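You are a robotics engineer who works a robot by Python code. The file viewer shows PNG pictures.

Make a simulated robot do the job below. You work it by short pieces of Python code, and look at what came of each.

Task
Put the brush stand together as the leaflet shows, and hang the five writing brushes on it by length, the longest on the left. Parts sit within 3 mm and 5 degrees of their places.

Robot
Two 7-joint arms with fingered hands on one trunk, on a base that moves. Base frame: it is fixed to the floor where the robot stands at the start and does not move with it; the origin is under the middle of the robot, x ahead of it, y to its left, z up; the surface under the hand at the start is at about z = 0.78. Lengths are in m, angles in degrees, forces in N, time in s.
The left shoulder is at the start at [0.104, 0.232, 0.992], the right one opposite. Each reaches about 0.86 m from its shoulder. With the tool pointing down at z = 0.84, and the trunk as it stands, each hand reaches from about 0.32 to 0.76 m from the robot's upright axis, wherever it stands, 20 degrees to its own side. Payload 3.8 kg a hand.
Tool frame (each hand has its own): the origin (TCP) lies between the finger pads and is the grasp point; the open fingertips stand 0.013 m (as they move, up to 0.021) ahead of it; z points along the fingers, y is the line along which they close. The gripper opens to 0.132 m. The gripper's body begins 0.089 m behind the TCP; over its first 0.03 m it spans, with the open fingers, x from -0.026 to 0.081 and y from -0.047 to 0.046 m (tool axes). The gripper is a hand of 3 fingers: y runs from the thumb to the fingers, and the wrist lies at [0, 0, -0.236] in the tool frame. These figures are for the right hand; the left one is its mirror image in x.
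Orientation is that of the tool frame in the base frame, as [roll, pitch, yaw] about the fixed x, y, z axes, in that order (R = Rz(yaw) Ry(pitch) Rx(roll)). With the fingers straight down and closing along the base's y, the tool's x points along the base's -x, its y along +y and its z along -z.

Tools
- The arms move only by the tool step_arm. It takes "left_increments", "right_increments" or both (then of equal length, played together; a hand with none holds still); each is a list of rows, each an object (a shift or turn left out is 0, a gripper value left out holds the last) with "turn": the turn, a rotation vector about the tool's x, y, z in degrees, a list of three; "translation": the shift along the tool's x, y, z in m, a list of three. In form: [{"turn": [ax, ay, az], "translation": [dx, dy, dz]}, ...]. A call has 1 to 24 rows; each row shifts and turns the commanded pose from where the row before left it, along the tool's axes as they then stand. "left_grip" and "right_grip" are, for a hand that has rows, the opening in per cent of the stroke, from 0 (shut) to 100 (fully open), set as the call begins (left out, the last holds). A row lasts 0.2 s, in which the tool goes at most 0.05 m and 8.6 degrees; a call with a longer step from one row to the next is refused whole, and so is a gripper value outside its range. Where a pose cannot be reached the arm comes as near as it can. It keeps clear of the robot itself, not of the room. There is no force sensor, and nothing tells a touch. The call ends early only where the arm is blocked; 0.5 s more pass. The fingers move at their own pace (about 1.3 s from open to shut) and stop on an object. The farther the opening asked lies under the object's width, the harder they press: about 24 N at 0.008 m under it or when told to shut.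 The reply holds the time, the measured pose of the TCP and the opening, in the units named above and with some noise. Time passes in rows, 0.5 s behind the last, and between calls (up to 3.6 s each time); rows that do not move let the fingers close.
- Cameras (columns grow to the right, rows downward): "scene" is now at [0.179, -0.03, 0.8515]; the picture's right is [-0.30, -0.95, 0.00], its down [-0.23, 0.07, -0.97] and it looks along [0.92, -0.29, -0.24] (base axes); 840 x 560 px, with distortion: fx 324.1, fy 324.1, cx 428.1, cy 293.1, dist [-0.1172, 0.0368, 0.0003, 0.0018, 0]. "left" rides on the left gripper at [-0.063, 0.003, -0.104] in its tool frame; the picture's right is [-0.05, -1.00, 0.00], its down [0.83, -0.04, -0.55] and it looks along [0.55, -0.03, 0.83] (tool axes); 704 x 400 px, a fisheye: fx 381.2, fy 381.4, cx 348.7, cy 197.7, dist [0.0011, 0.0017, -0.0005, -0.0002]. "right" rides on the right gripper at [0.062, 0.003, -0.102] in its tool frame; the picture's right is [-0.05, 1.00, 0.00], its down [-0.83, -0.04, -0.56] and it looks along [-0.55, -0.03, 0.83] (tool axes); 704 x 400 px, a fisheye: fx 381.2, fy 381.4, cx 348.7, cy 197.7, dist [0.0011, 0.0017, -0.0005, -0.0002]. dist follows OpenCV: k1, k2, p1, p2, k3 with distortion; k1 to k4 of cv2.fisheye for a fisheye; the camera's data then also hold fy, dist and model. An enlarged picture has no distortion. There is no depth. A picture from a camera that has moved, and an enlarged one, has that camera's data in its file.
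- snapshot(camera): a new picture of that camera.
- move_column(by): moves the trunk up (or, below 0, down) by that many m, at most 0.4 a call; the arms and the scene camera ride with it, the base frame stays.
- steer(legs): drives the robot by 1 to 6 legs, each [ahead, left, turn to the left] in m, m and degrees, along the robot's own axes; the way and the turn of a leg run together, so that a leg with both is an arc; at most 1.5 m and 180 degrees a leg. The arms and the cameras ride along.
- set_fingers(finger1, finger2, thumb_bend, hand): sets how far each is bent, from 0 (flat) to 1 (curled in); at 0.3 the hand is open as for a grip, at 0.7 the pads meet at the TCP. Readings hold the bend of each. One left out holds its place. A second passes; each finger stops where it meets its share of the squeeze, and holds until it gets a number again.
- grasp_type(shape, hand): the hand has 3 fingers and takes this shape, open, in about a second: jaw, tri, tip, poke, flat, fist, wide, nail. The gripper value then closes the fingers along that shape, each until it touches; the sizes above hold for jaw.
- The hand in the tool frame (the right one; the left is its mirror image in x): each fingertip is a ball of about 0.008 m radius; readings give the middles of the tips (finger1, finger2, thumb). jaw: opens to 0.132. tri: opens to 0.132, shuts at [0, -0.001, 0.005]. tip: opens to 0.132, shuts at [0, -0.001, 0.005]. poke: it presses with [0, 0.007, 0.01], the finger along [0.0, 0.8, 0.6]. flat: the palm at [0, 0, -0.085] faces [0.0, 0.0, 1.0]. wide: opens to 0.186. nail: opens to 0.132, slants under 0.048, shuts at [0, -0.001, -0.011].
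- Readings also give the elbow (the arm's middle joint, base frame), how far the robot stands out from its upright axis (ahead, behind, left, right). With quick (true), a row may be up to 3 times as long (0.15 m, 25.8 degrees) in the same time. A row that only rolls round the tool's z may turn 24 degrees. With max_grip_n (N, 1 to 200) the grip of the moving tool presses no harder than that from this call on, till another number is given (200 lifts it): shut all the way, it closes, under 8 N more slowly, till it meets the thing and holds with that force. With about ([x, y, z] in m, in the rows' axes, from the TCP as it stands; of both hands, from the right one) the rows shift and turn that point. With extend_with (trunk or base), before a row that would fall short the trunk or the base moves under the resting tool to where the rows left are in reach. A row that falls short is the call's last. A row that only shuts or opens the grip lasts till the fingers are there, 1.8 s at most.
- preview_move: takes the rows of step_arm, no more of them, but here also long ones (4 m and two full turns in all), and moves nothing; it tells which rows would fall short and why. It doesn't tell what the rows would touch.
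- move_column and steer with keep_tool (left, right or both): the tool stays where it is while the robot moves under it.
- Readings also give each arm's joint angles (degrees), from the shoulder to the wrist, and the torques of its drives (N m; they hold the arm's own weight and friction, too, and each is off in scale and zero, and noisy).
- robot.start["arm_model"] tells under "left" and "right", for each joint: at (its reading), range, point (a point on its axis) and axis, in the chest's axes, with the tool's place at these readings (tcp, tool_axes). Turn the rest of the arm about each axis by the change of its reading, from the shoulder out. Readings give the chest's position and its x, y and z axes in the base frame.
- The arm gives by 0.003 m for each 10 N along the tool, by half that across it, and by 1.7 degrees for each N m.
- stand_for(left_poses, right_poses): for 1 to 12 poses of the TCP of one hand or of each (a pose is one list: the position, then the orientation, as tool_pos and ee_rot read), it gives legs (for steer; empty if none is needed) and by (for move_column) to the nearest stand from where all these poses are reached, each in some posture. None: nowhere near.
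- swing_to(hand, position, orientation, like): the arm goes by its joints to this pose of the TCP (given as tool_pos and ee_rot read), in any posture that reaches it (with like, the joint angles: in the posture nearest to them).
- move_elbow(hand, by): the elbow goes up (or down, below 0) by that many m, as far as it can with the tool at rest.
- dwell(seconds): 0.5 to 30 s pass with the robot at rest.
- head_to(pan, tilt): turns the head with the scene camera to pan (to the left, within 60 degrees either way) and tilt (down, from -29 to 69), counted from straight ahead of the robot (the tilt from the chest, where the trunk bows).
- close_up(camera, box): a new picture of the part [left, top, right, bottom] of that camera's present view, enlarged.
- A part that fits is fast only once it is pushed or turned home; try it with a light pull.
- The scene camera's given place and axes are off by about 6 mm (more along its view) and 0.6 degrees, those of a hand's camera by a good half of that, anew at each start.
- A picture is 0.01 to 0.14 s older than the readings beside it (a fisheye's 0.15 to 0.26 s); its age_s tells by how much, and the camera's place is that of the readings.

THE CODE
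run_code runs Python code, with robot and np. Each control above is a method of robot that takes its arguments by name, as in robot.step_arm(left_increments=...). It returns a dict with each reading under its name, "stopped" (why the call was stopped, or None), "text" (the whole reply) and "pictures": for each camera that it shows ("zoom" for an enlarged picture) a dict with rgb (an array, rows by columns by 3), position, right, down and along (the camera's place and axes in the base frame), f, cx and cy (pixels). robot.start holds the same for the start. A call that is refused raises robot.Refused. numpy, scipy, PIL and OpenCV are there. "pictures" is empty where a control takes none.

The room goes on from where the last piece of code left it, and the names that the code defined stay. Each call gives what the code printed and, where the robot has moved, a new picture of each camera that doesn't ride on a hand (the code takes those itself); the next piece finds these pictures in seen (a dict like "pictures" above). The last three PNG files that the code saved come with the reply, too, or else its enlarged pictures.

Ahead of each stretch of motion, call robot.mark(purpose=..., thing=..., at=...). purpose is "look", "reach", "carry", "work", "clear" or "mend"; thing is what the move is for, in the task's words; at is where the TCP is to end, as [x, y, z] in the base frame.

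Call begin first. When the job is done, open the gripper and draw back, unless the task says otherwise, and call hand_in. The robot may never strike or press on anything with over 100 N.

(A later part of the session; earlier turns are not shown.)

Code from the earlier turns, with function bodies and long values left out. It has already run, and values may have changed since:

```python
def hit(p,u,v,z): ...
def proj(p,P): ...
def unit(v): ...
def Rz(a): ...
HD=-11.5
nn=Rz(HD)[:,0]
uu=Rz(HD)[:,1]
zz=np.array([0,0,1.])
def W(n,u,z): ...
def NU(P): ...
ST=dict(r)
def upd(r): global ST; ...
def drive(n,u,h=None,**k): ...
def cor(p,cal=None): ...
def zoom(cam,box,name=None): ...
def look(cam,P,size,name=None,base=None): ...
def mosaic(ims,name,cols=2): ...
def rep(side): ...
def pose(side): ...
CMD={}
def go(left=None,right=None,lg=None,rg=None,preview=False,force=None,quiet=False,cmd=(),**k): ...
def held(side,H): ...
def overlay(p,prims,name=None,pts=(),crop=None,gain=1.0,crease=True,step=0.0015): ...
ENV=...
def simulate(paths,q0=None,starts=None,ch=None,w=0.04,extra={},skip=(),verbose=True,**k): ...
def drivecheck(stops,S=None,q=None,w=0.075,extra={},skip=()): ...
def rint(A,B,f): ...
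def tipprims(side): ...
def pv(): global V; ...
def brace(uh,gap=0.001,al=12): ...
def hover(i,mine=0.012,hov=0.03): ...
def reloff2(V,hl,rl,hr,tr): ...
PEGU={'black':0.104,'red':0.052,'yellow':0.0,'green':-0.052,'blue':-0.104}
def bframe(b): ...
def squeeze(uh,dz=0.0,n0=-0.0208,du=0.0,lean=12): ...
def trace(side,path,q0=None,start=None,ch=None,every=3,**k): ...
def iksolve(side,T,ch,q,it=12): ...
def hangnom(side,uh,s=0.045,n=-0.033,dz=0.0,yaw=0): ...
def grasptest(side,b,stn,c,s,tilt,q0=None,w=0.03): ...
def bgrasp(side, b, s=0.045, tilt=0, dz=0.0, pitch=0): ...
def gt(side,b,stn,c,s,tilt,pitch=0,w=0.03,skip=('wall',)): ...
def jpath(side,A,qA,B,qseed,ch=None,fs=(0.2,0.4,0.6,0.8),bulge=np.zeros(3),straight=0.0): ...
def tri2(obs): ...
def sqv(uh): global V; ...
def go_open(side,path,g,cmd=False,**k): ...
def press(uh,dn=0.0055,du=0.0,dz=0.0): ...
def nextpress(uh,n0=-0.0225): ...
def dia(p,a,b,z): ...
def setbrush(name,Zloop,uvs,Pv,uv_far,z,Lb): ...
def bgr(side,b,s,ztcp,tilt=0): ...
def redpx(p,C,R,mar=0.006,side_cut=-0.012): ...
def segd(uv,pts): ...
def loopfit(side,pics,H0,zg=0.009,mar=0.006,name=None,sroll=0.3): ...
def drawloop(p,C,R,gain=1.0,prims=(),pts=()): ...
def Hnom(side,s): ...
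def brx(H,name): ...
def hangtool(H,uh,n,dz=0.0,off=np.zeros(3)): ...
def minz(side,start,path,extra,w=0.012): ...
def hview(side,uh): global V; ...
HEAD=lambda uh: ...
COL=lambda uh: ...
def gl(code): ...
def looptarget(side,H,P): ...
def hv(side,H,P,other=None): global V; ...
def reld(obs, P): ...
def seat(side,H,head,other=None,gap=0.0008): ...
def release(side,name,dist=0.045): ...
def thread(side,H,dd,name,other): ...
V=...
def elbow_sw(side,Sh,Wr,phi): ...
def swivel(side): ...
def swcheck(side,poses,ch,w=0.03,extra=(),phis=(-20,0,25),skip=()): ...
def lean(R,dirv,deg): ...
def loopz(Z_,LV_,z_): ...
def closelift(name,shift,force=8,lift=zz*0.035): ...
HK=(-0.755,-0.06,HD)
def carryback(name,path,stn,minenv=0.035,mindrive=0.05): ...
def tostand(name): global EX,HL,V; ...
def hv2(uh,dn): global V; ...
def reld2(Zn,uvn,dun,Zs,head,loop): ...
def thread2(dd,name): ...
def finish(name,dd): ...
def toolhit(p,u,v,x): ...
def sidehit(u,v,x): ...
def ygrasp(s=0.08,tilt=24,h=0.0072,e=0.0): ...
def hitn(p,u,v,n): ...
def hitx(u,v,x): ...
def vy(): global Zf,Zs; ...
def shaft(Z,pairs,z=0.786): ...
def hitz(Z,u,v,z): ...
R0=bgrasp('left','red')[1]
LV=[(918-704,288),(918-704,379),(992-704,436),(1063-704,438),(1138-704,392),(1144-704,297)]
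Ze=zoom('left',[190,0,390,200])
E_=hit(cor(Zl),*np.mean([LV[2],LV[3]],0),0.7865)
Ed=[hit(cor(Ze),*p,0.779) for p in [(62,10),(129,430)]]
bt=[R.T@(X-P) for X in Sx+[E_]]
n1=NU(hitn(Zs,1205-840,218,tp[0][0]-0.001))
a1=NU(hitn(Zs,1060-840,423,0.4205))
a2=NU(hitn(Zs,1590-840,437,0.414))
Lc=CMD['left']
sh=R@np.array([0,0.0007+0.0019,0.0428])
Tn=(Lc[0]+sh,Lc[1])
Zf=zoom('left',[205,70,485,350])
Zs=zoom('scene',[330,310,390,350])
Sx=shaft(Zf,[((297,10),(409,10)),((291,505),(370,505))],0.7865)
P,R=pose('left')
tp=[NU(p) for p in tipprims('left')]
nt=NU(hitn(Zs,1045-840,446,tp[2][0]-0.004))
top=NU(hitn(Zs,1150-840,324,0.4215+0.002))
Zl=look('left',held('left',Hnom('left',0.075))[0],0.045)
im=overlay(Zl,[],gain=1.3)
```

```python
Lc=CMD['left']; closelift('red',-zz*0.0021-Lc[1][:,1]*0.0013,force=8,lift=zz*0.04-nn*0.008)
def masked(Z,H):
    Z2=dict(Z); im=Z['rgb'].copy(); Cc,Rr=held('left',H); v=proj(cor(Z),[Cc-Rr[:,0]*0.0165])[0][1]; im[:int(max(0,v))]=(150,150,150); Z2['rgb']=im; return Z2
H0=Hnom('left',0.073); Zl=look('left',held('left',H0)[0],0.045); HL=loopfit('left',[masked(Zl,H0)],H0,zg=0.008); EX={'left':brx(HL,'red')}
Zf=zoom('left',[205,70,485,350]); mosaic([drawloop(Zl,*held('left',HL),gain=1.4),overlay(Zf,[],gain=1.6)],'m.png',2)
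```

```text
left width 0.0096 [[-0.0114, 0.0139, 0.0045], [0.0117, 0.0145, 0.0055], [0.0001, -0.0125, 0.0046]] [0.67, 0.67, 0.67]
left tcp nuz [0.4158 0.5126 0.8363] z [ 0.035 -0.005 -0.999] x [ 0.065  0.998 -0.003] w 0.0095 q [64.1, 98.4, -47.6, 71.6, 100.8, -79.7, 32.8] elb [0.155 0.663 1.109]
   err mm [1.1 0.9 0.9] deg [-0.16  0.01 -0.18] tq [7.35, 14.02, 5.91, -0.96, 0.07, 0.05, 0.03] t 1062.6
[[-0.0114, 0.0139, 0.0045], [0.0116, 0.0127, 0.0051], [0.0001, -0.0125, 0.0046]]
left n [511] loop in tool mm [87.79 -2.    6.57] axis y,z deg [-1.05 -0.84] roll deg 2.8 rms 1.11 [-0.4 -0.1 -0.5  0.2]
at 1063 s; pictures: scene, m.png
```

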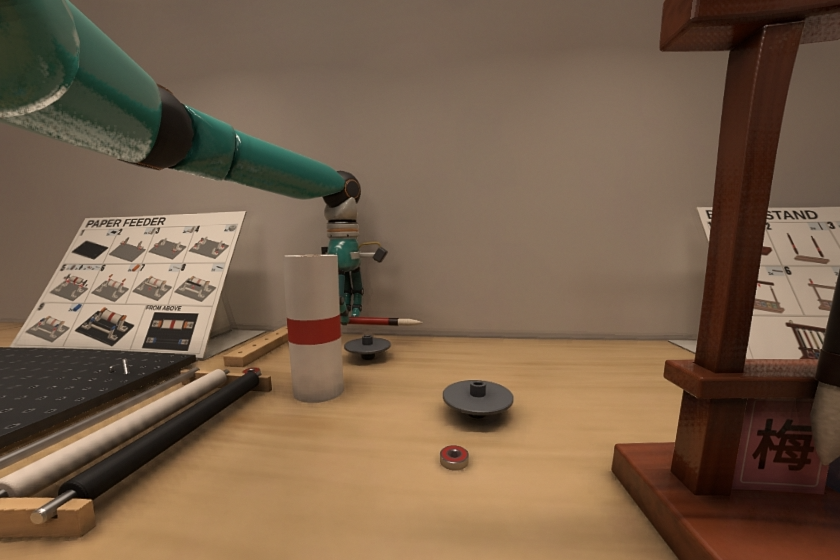

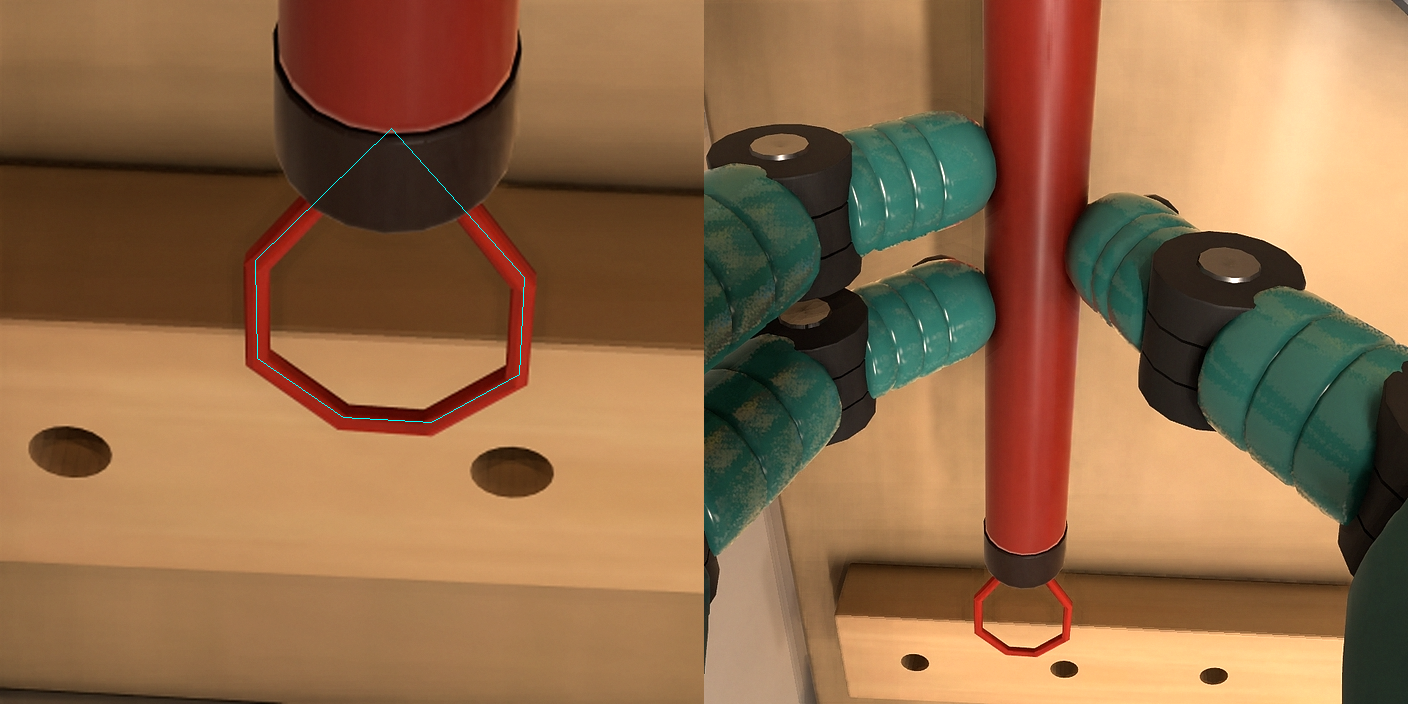

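```python
Lc=CMD['left']
for P_,yaw,ln in [((0.33,0.33,1.04),-50,22),((0.33,0.33,1.04),-70,20),((0.33,0.31,1.03),-60,20),((0.34,0.33,1.05),-35,25),((0.31,0.32,1.04),-75,22)]:
    Te=(W(*P_),lean(Rz(yaw)@R0,unit(nn*0.9-uu*0.4),ln)); print('==',P_,yaw,ln)
    path=[(W(0.385,0.46,0.93),rint(Lc[1],Te[1],0.25)),Te]
    s=simulate({'left':path},w=0.012,extra=EX,skip=('wall',))
    print('  wall',simulate({'left':path},w=0.012,extra=EX,verbose=False)['env'])
    drivecheck([HK],S={'left':Te,'right':pose('right')},q=s['q'],w={'left':0.012,'right':0.075},extra=EX)
```

```text
== (0.33, 0.33, 1.04) -50 22
n 10 ikerr 0.0002 env (np.float64(0.048), 'left', 'brush', 'disc2_10', 0) self (np.float64(0.348), 'upper', 'upper', 8) margin {'left': (17, 6)} {'left': ([90.0, 94.0, -35.0, 101.0, 87.0, -98.0, 20.0], [0.17, 0.63, 1.14])}
  wall (np.float64(0.013), 'left', 'f2c', 'wall', 0)
drive [[-0.215, -0.586, 43.17]] (np.float64(0.061), 'left:loop', 'roll', 1, 10)
== (0.33, 0.33, 1.04) -70 20
n 12 ikerr 0.0001 env (np.float64(0.047), 'left', 'brush', 'disc2_10', 0) self (np.float64(0.348), 'upper', 'upper', 11) margin {'left': (15, 6)} {'left': ([91.0, 93.0, -37.0, 99.0, 87.0, -100.0, -1.0], [0.17, 0.62, 1.14])}
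  wall (np.float64(0.013), 'left', 'f2c', 'wall', 0)
drive [[-0.215, -0.586, 43.17]] (np.float64(0.063), 'left:loop', 'wall', 1, 0)
== (0.33, 0.31, 1.03) -60 20
n 11 ikerr 0.0002 env (np.float64(0.047), 'left', 'brush', 'disc2_10', 0) self (np.float64(0.348), 'upper', 'upper', 10) margin {'left': (15, 6)} {'left': ([93.0, 90.0, -38.0, 98.0, 85.0, -100.0, 10.0], [0.18, 0.61, 1.13])}
  wall (np.float64(0.013), 'left', 'f2c', 'wall', 0)
drive [[-0.215, -0.586, 43.17]] (np.float64(0.064), 'left:loop', 'roll', 1, 11)
== (0.34, 0.33, 1.05) -35 25
n 9 ikerr 0.0 env (np.float64(0.049), 'left', 'brush', 'disc2_10', 0) self (np.float64(0.348), 'upper', 'upper', 7) margin {'left': (18, 6)} {'left': ([89.0, 95.0, -34.0, 101.0, 85.0, -97.0, 34.0], [0.17, 0.63, 1.14])}
  wall (np.float64(0.013), 'left', 'f2c', 'wall', 0)
drive [[-0.215, -0.586, 43.17]] (np.float64(0.062), 'left:loop', 'roll', 1, 10)
== (0.31, 0.32, 1.04) -75 22
n 12 ikerr 0.0001 env (np.float64(0.047), 'left', 'brush', 'disc2_10', 0) self (np.float64(0.348), 'upper', 'upper', 11) margin {'left': (16, 6)} {'left': ([91.0, 94.0, -36.0, 104.0, 87.0, -99.0, -1.0], [0.17, 0.62, 1.14])}
  wall (np.float64(0.013), 'left', 'f2c', 'wall', 0)
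drive [[-0.215, -0.586, 43.17]] (np.float64(0.08), 'left:loop', 'wall', 1, 0)
at 1063 s; pictures: none, as the robot has not moved
```

```python
Te=(W(0.31,0.32,1.04),lean(Rz(-75)@R0,unit(nn*0.9-uu*0.4),22)); path=[(W(0.385,0.46,0.93),rint(Lc[1],Te[1],0.25)),Te]
e=go(left=path,v=0.035)
legs,wst=drivecheck([HK],w=0.012,extra=EX)
if e>0.007 or wst[0]<0.055: raise RuntimeError('drive')
drive(*HK); upd(robot.head_to(pan=0.0,tilt=-10.0)); print(ST['left_fingertips'])
uh=PEGU['red']; L0=pose('left')
Ls=hangtool(HL,uh,-0.066,0.0); Lpre=hangtool(HL,uh+0.005,-0.11,-0.004)
pl=jpath('left',L0,ST['left_joint angles'],Lpre,[98,58,-74,112,-8,-78,5],straight=0.8)+[Ls]
s=simulate({'left':pl},w=0.012,extra=EX,skip=('peg52',)); mz=minz('left',L0,pl,EX['left']); print(mz)
if s['env'][0]<0.02 or s['err']>0.001 or s['self'][0]<0.05 or mz[0]<0.82: raise RuntimeError('check')
go(left=pl,v=0.035,w=6.5)
Zl=look('left',held('left',HL)[0],0.045); HL=loopfit('left',[masked(Zl,HL)],HL,zg=0.008); EX={'left':brx(HL,'red')}
Za=look('left',HEAD(0.104),0.035); Zb=look('left',HEAD(0.0),0.035); Zs=look('scene',HEAD(0.052)-nn*0.008-zz*0.004,0.07)
mosaic([overlay(Za,[],gain=1.4,pts=[HEAD(0.104)]),overlay(Zb,[],gain=1.4,pts=[HEAD(0.0)]),drawloop(Zl,*held('left',HL),gain=1.4),overlay(Zs,[],gain=1.7)],'m.png',2); print(Za['rgb'].shape,Zb['rgb'].shape,Zs['rgb'].shape)
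```

```text
left tcp nuz [0.3085 0.3197 1.0398] z [ 0.343 -0.149 -0.927] x [0.927 0.214 0.309] w 0.0096 q [89.1, 92.2, -32.6, 104.1, 85.7, -101.2, -1.1] elb [0.172 0.619 1.133]
   err mm [-1.5 -0.3 -0.2] deg [ 0.16 -0.03  0.12] tq [10.0, 6.98, 5.86, -1.2, -0.17, 0.16, -0.03] t 1065.5
drive [[-0.215, -0.586, 43.17]] (np.float64(0.082), 'left:loop', 'wall', 1, 0)
base [-0.761  -0.0577] -11.9
[[-0.0127, 0.0131, 0.005], [0.0116, 0.0127, 0.0051], [0.0001, -0.0125, 0.0046]]
left from [  89.   93.  -33.  104.   86. -101.   -1.] to [ 96.  62. -74. 125.  -9. -83.   5.] 0.0
n 14 ikerr 0.0 env (np.float64(0.038), 'left', 'thtip', 'hung_black', 13) self (np.float64(0.322), 'fore1', 'palm', 12) margin {'left': (15, 6)} {'left': ([92.0, 58.0, -67.0, 115.0, -9.0, -75.0, -0.0], [-0.4, 0.35, 1.03])}
(np.float64(0.857), 'brush', array([-0.13,  0.13,  0.86]))
left tcp nuz [-0.0726  0.0503  1.0191] z [ 0.999 -0.049 -0.012] x [ 0.011 -0.022  1.   ] w 0.0104 q [91.1, 57.1, -65.3, 114.1, -9.3, -74.5, -1.3] elb [-0.401  0.345  1.023]
   err mm [ 1.3 -1.7  0.8] deg [ 0.19 -0.18 -0.02] tq [15.09, 5.04, 6.97, 0.83, -0.86, -0.08, -0.04] t 1076.6
left n [509] loop in tool mm [87.69 -1.31  6.35] axis y,z deg [-0.52 -1.14] roll deg 3.0 rms 0.97 [-0.5  0.1 -0.2  0. ]
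(704, 704, 3) (704, 704, 3) (564, 840, 3)
at 1077 s; pictures: scene, m.png
```

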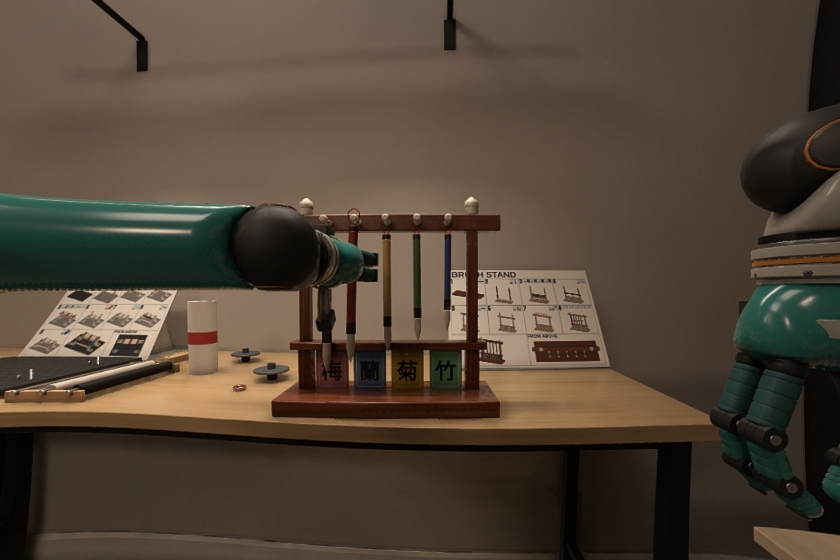

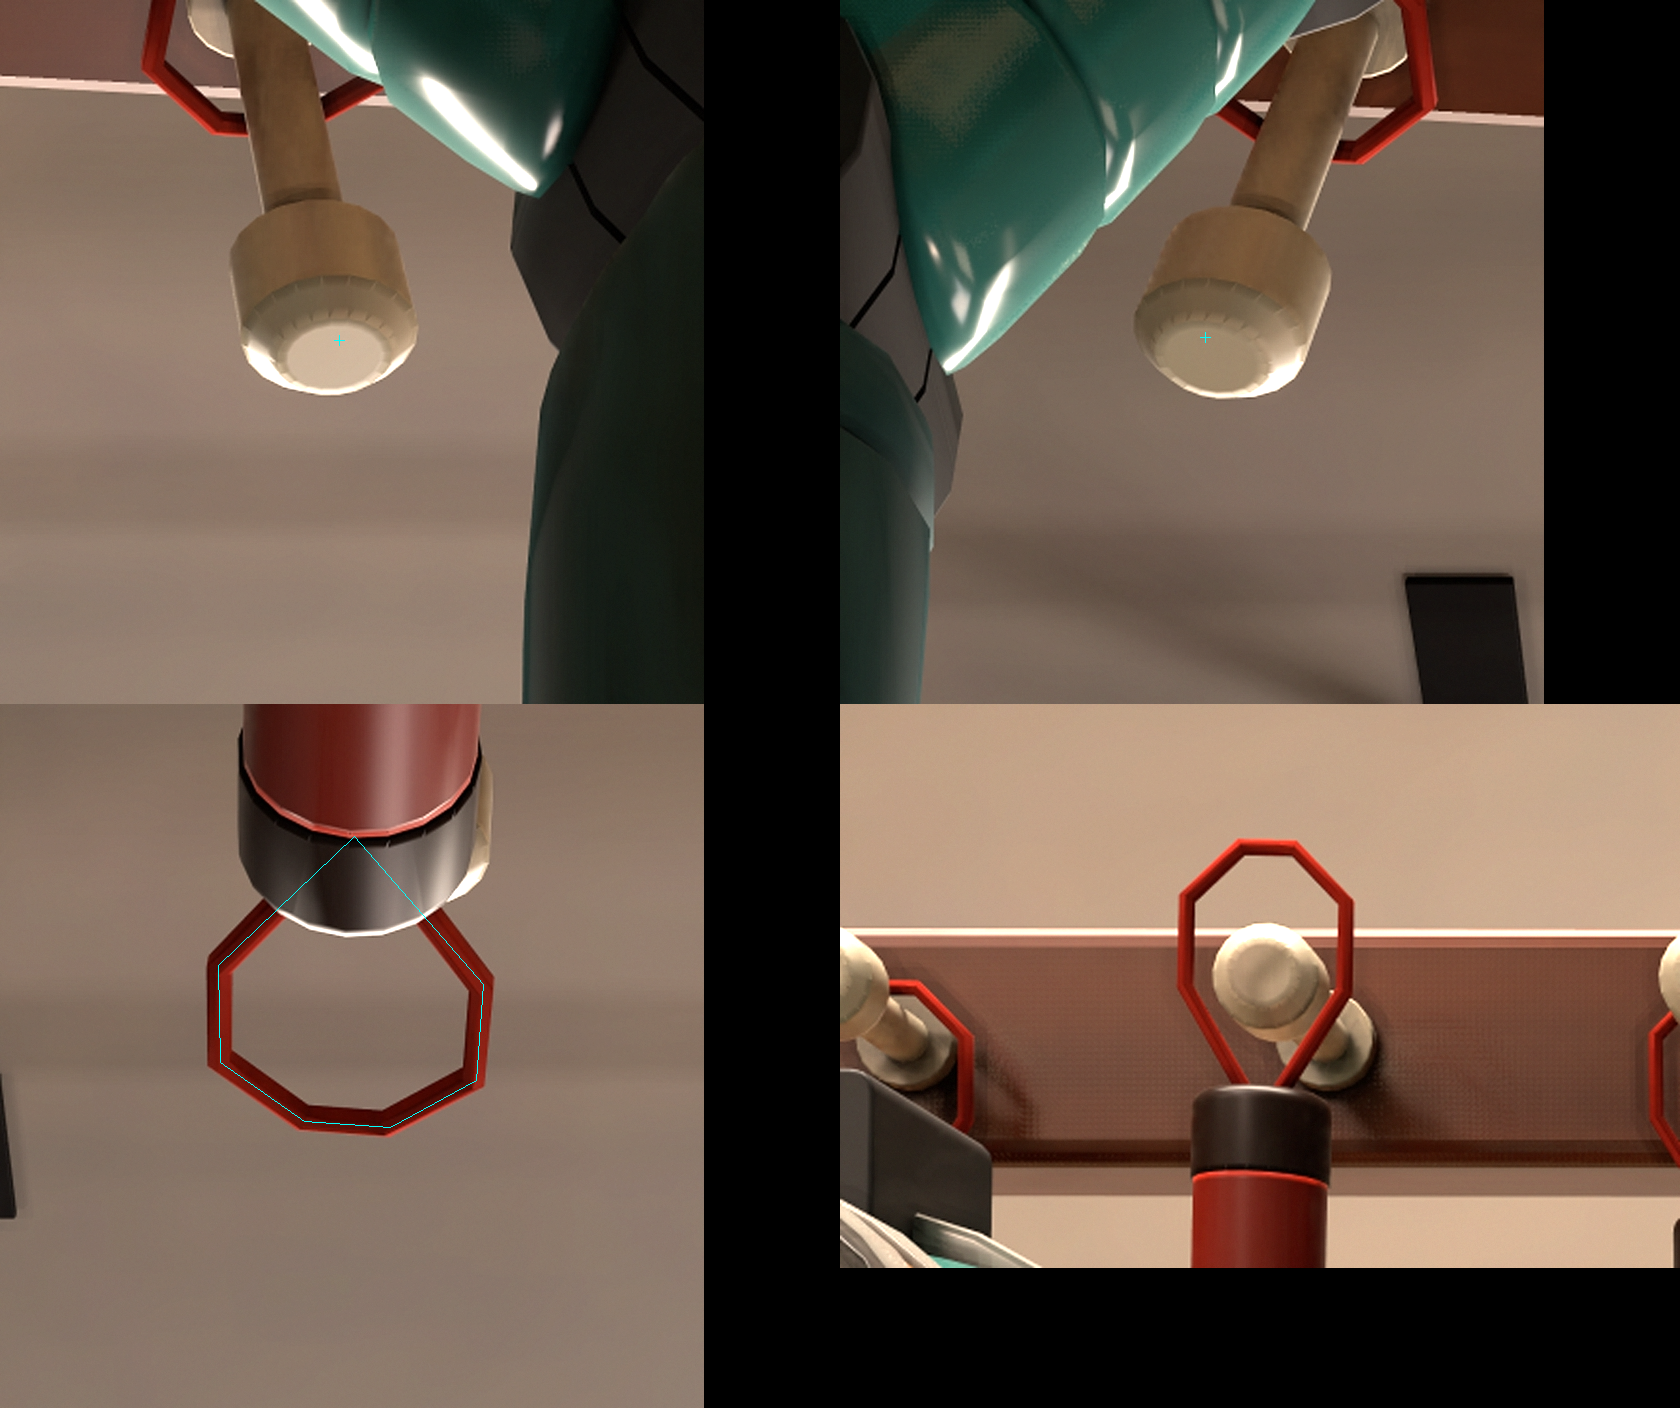

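```python
d1=reld2(Za,(334,357),0.052,Zs,(421,269),(425.5,231.8)); d2=reld2(Zb,(374,360),-0.052,Zs,(421,269),(425.5,231.8))
dd=(d1+d2)/2
if np.linalg.norm(d1-d2)<0.003: thread2(dd,'red')
```

```text
head - loop nuz mm [13.79  2.89 -0.97] res mm [ 0.66  0.01  0.64 -0.1 ]
head - loop nuz mm [13.27  3.47 -1.12] res mm [-0.1  -0.09 -0.09 -0.07]
brush centre at rail height [-0.0279  0.0552  0.887 ]
left tcp nuz [-0.0386  0.0559  1.0128] z [ 0.999 -0.051 -0.011] x [ 0.01 -0.02  1.  ] w 0.0104 q [91.2, 55.4, -64.9, 106.1, -9.8, -68.0, -0.9] elb [-0.399  0.339  1.022]
   err mm [-0.2  0.7  1. ] deg [ 0.05 -0.19 -0.11] tq [15.18, 5.09, 6.93, 0.87, -1.0, 0.02, 0.04] t 1078.9
at 1079 s; pictures: scene, m.png
```

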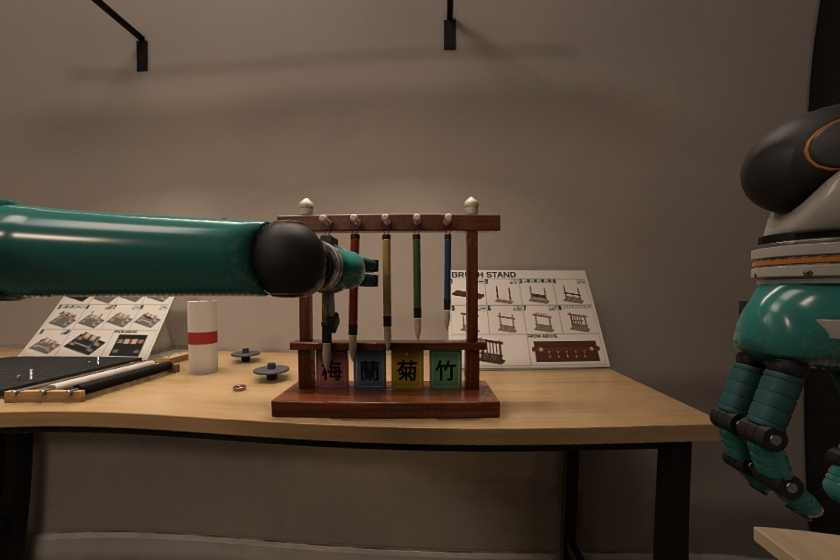

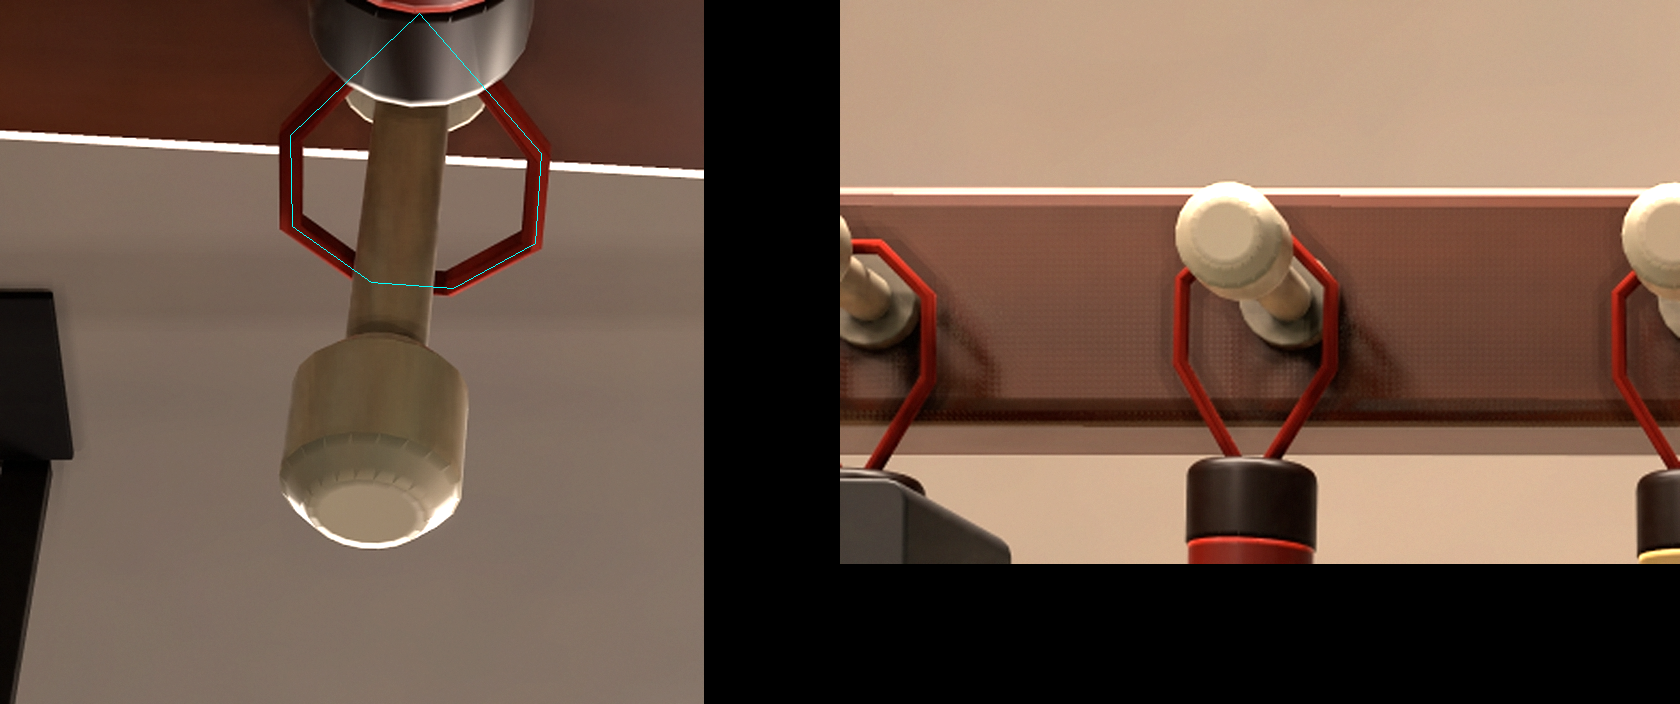

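```python
dd=reld([(V[0],(367,514),(414.3,198.6)),(V[1],(383,231),(416.1,316.5))],held('left',HL)[0])
dn,du,dz=Rz(-HD)@dd
if -0.025<dn<-0.019 and abs(du)<0.0025 and 0.003<dz<0.0075: finish('red',dd)
```

```text
head - loop nuz mm [-21.12  -1.04   5.4 ] res px [1.9 0.8 3.5 0.8]
left width 0.0271 [[-0.0122, 0.0212, 0.0057], [0.0122, 0.0218, 0.005], [0.0007, -0.0223, 0.0032]] [0.62, 0.62, 0.62]
left tcp nuz [-0.0824  0.0559  1.0129] z [ 0.999 -0.05  -0.012] x [ 0.011 -0.019  1.   ] w 0.0271 q [89.7, 58.1, -65.2, 116.2, -10.3, -75.4, -0.9] elb [-0.407  0.351  1.022]
   err mm [0.9 0.7 1.2] deg [ 0.   -0.17 -0.1 ] tq [13.74, 4.71, 6.63, 1.02, -1.0, -0.09, -0.03] t 1081.9
at 1082 s; pictures: scene, m.png
```

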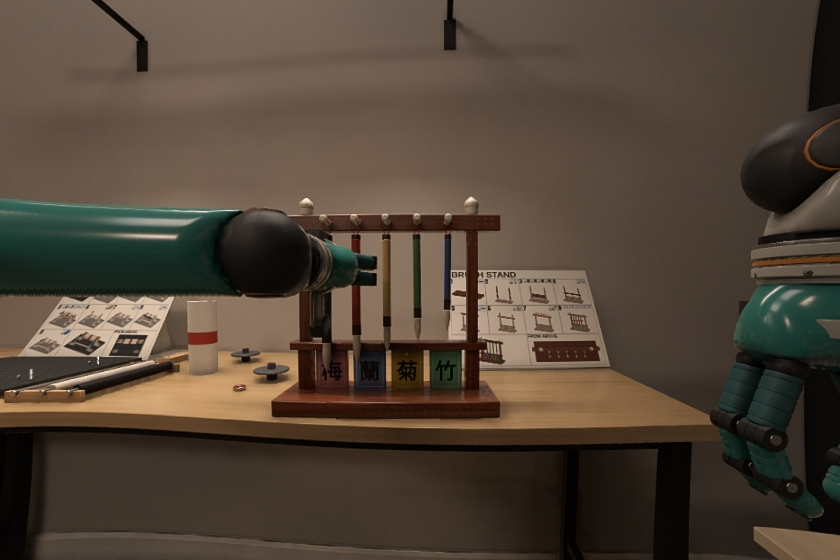

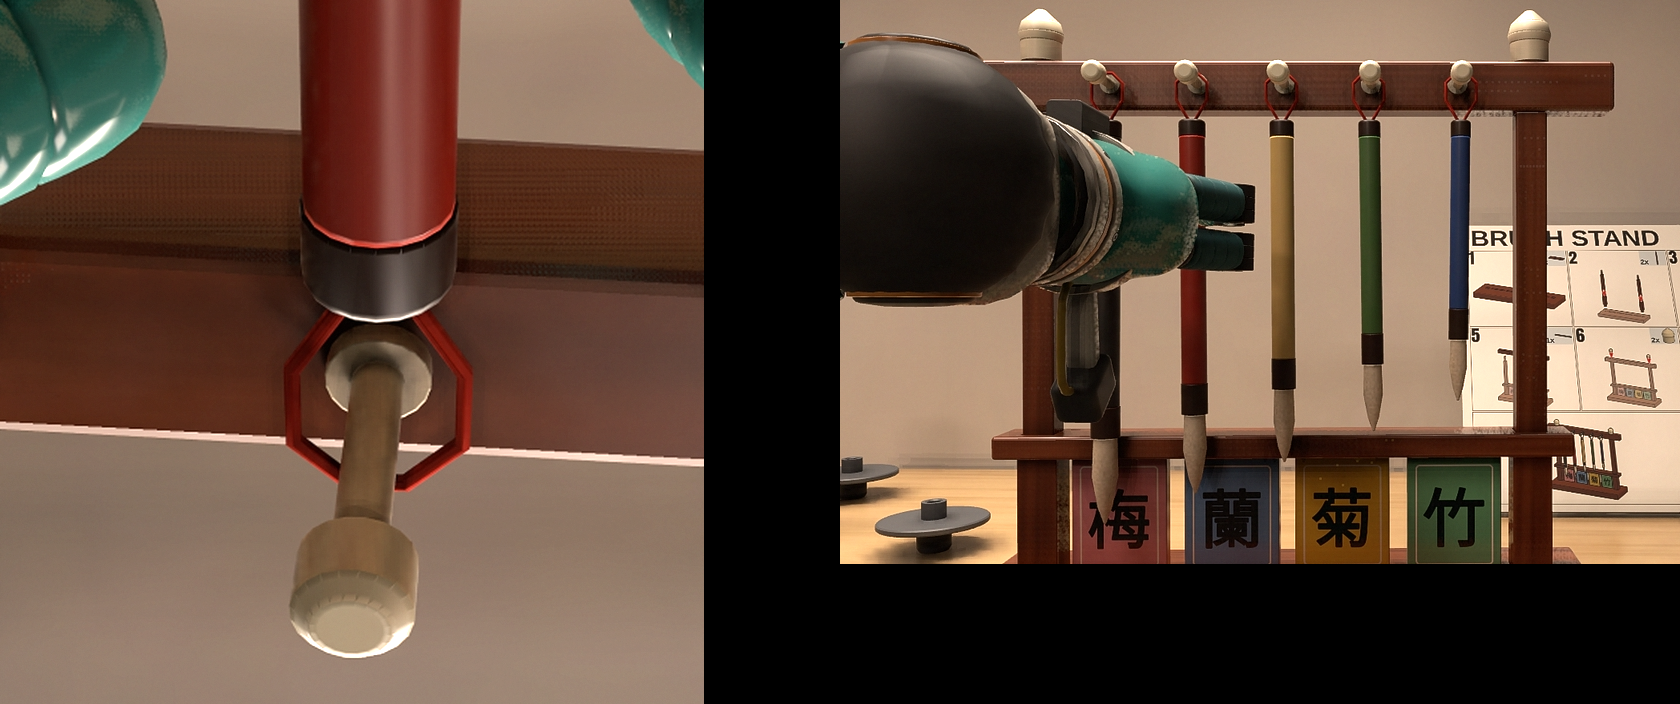

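```python
Lc=CMD['left']; Te=(W(-0.15,0.27,1.01),Rz(18)@Lc[1]); pl=[(Lc[0]-nn*0.045+uu*0.03,Lc[1]),Te]
s=simulate({'left':pl},w=0.10)
if s['err']<0.001 and s['env'][0]>0.02 and s['mar']['left'][0]>5:
    robot.mark(purpose='clear',thing='brush stand',at=Te[0].tolist())
    go(left=pl,lg=85,v=0.03)
Za=zoom('scene',[225,185,555,425],'a.png'); Zb=zoom('scene',[440,262,620,382],'b.png')
```

```text
n 8 ikerr 0.0002 env (np.float64(0.051), 'left', 'thtip', 'hung_black', 0) self (np.float64(0.324), 'fore1', 'f2c', 0) margin {'left': (12, 4)} {'left': ([76.0, 87.0, -60.0, 132.0, -9.0, -82.0, 11.0], [-0.52, 0.46, 1.08])}
left tcp nuz [-0.1502  0.2692  1.011 ] z [ 0.964  0.265 -0.017] x [ 0.021 -0.014  1.   ] w 0.1124 q [75.1, 86.3, -59.6, 131.9, -9.3, -82.0, 9.8] elb [-0.521  0.461  1.075]
   err mm [-0.2 -0.8  1. ] deg [0.03 0.12 0.16] tq [9.0, 8.27, 6.2, 0.39, -0.83, -0.09, 0.04] t 1084.4
at 1084 s; pictures: scene, a.png, b.png
```

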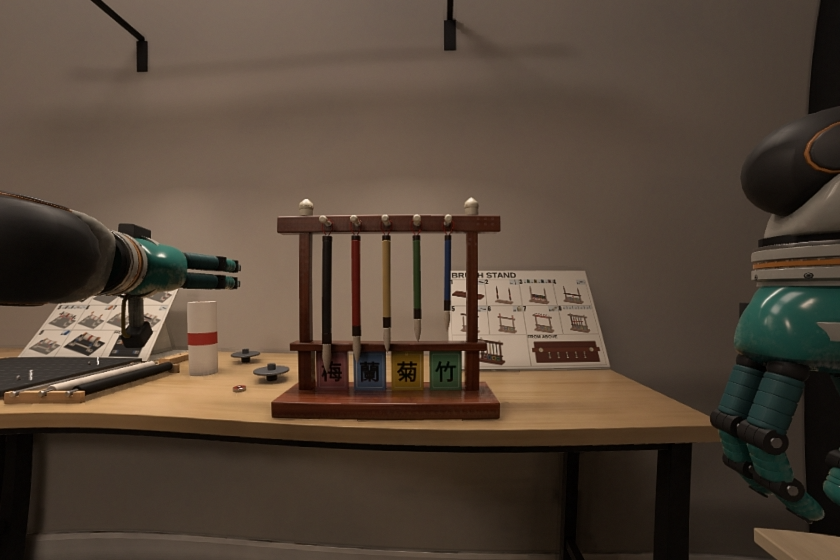

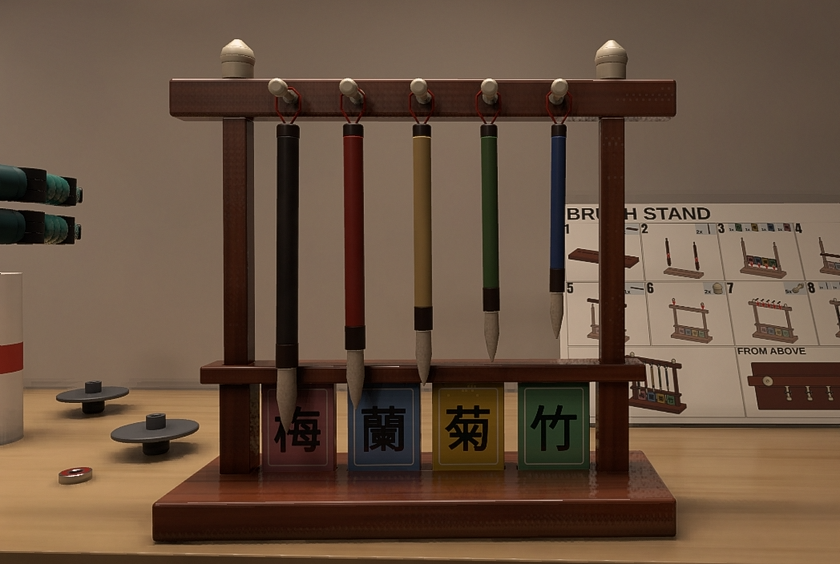

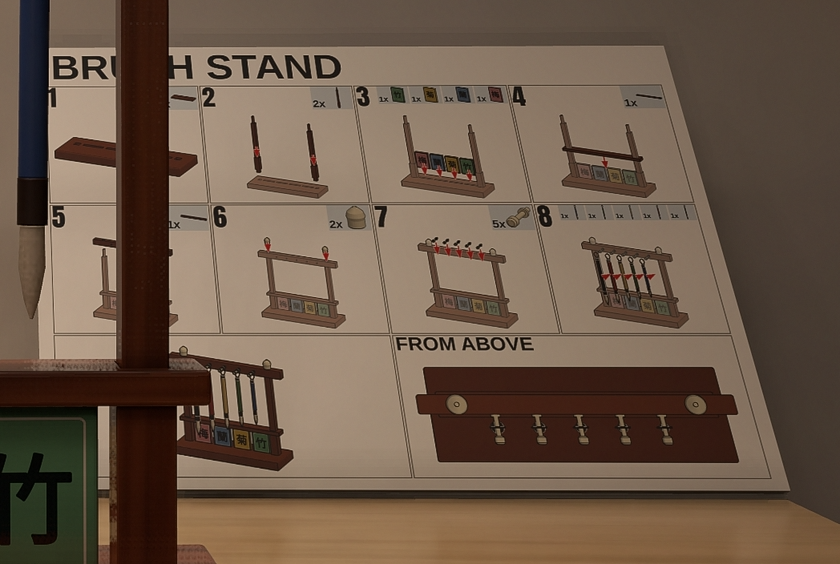

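```python
ims=[overlay(zoom('scene',b),[],gain=1.9) for b in ([270,190,390,270],[390,190,510,270],[275,330,395,410],[385,330,505,410])]
mosaic(ims,'m.png',2); rep('right')
```

```text
right tcp nuz [-0.3662 -0.3467  0.8429] z [ 0.003  0.002 -1.   ] x [-1.     0.019 -0.003] w 0.0254 q [106.6, 93.1, -84.8, 129.4, 93.9, -75.3, -29.8] elb [-0.536 -0.579  1.151]
at 1084 s; pictures: m.png
```

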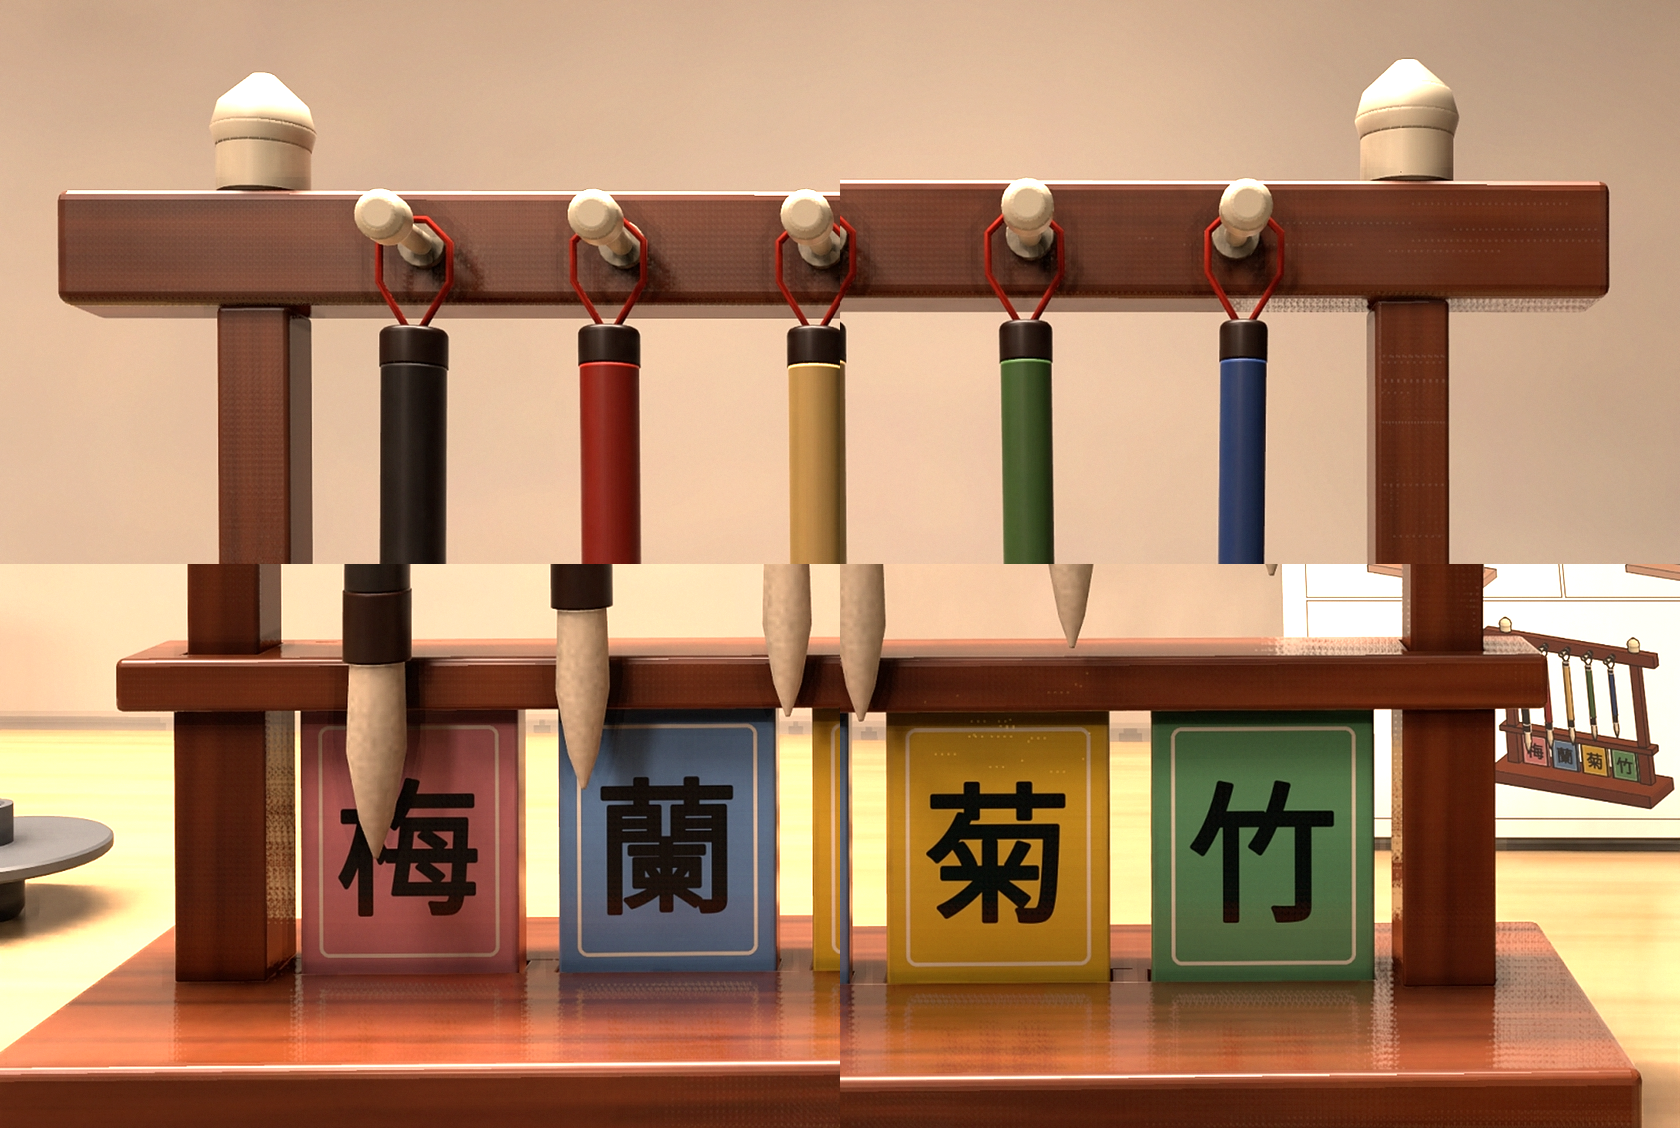

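```python
Z1=look('scene',W(0,0.148,1.125),0.075); Z2=look('scene',W(0,-0.148,1.125),0.075)
print([ (k,NU(v[0]).round(4),NU(v[1]).round(4),v[2]) for k,v in ENV.items() if k in('capL','capR','tbeam','postL')], Z1['f'],Z2['f'],NU(cor(Z1)['position']))
mosaic([overlay(Z1,[],gain=1.6),overlay(Z2,[],gain=1.6)],'m.png',2)
```

```text
[('postL', array([0.  , 0.15, 0.81]), array([0.   , 0.15 , 1.125]), 0.014), ('tbeam', array([-0.   ,  0.187,  1.105]), array([ 0.   , -0.187,  1.105]), 0.017), ('capL', array([0.  , 0.15, 1.13]), array([0.   , 0.15 , 1.141]), 0.013), ('capR', array([-0.  , -0.15,  1.13]), array([-0.   , -0.15 ,  1.141]), 0.013)] 4503.9 4503.9 [-0.581  -0.0613  0.9856]
at 1084 s; pictures: m.png
```

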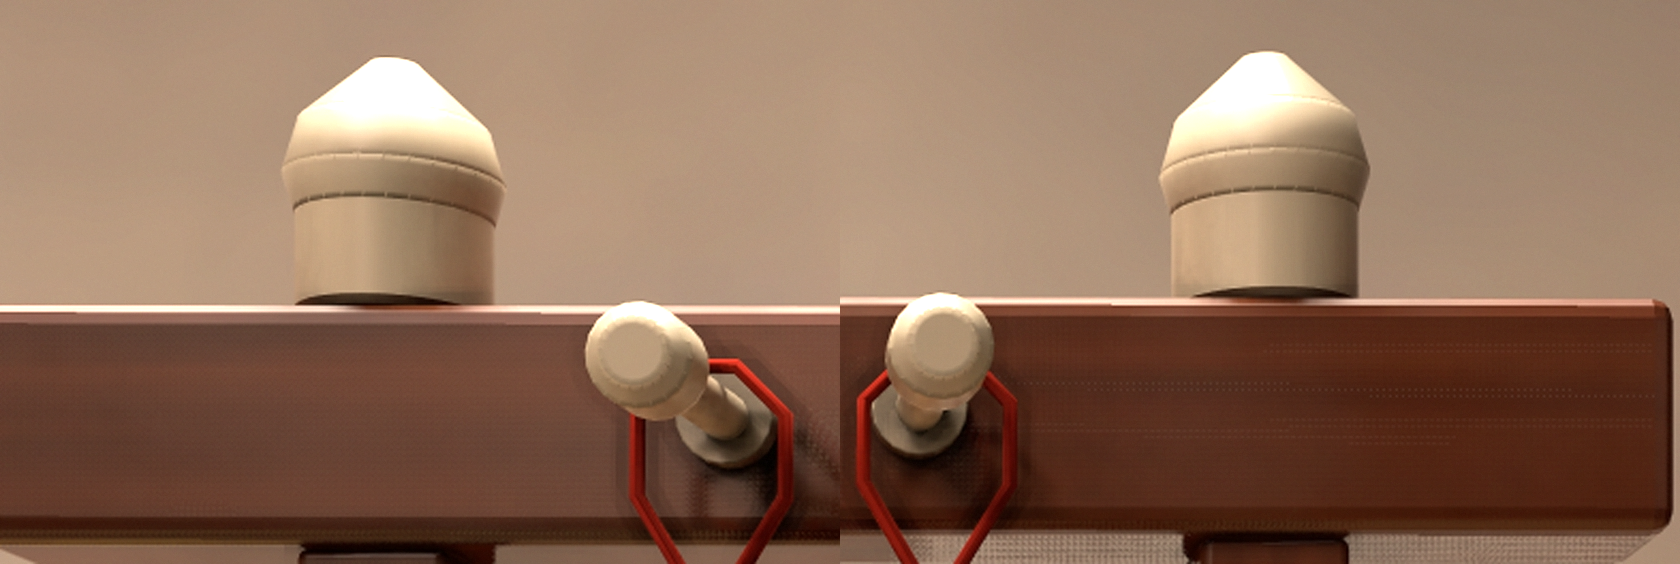

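Request:
hand_in()

```text
Handed in.
```

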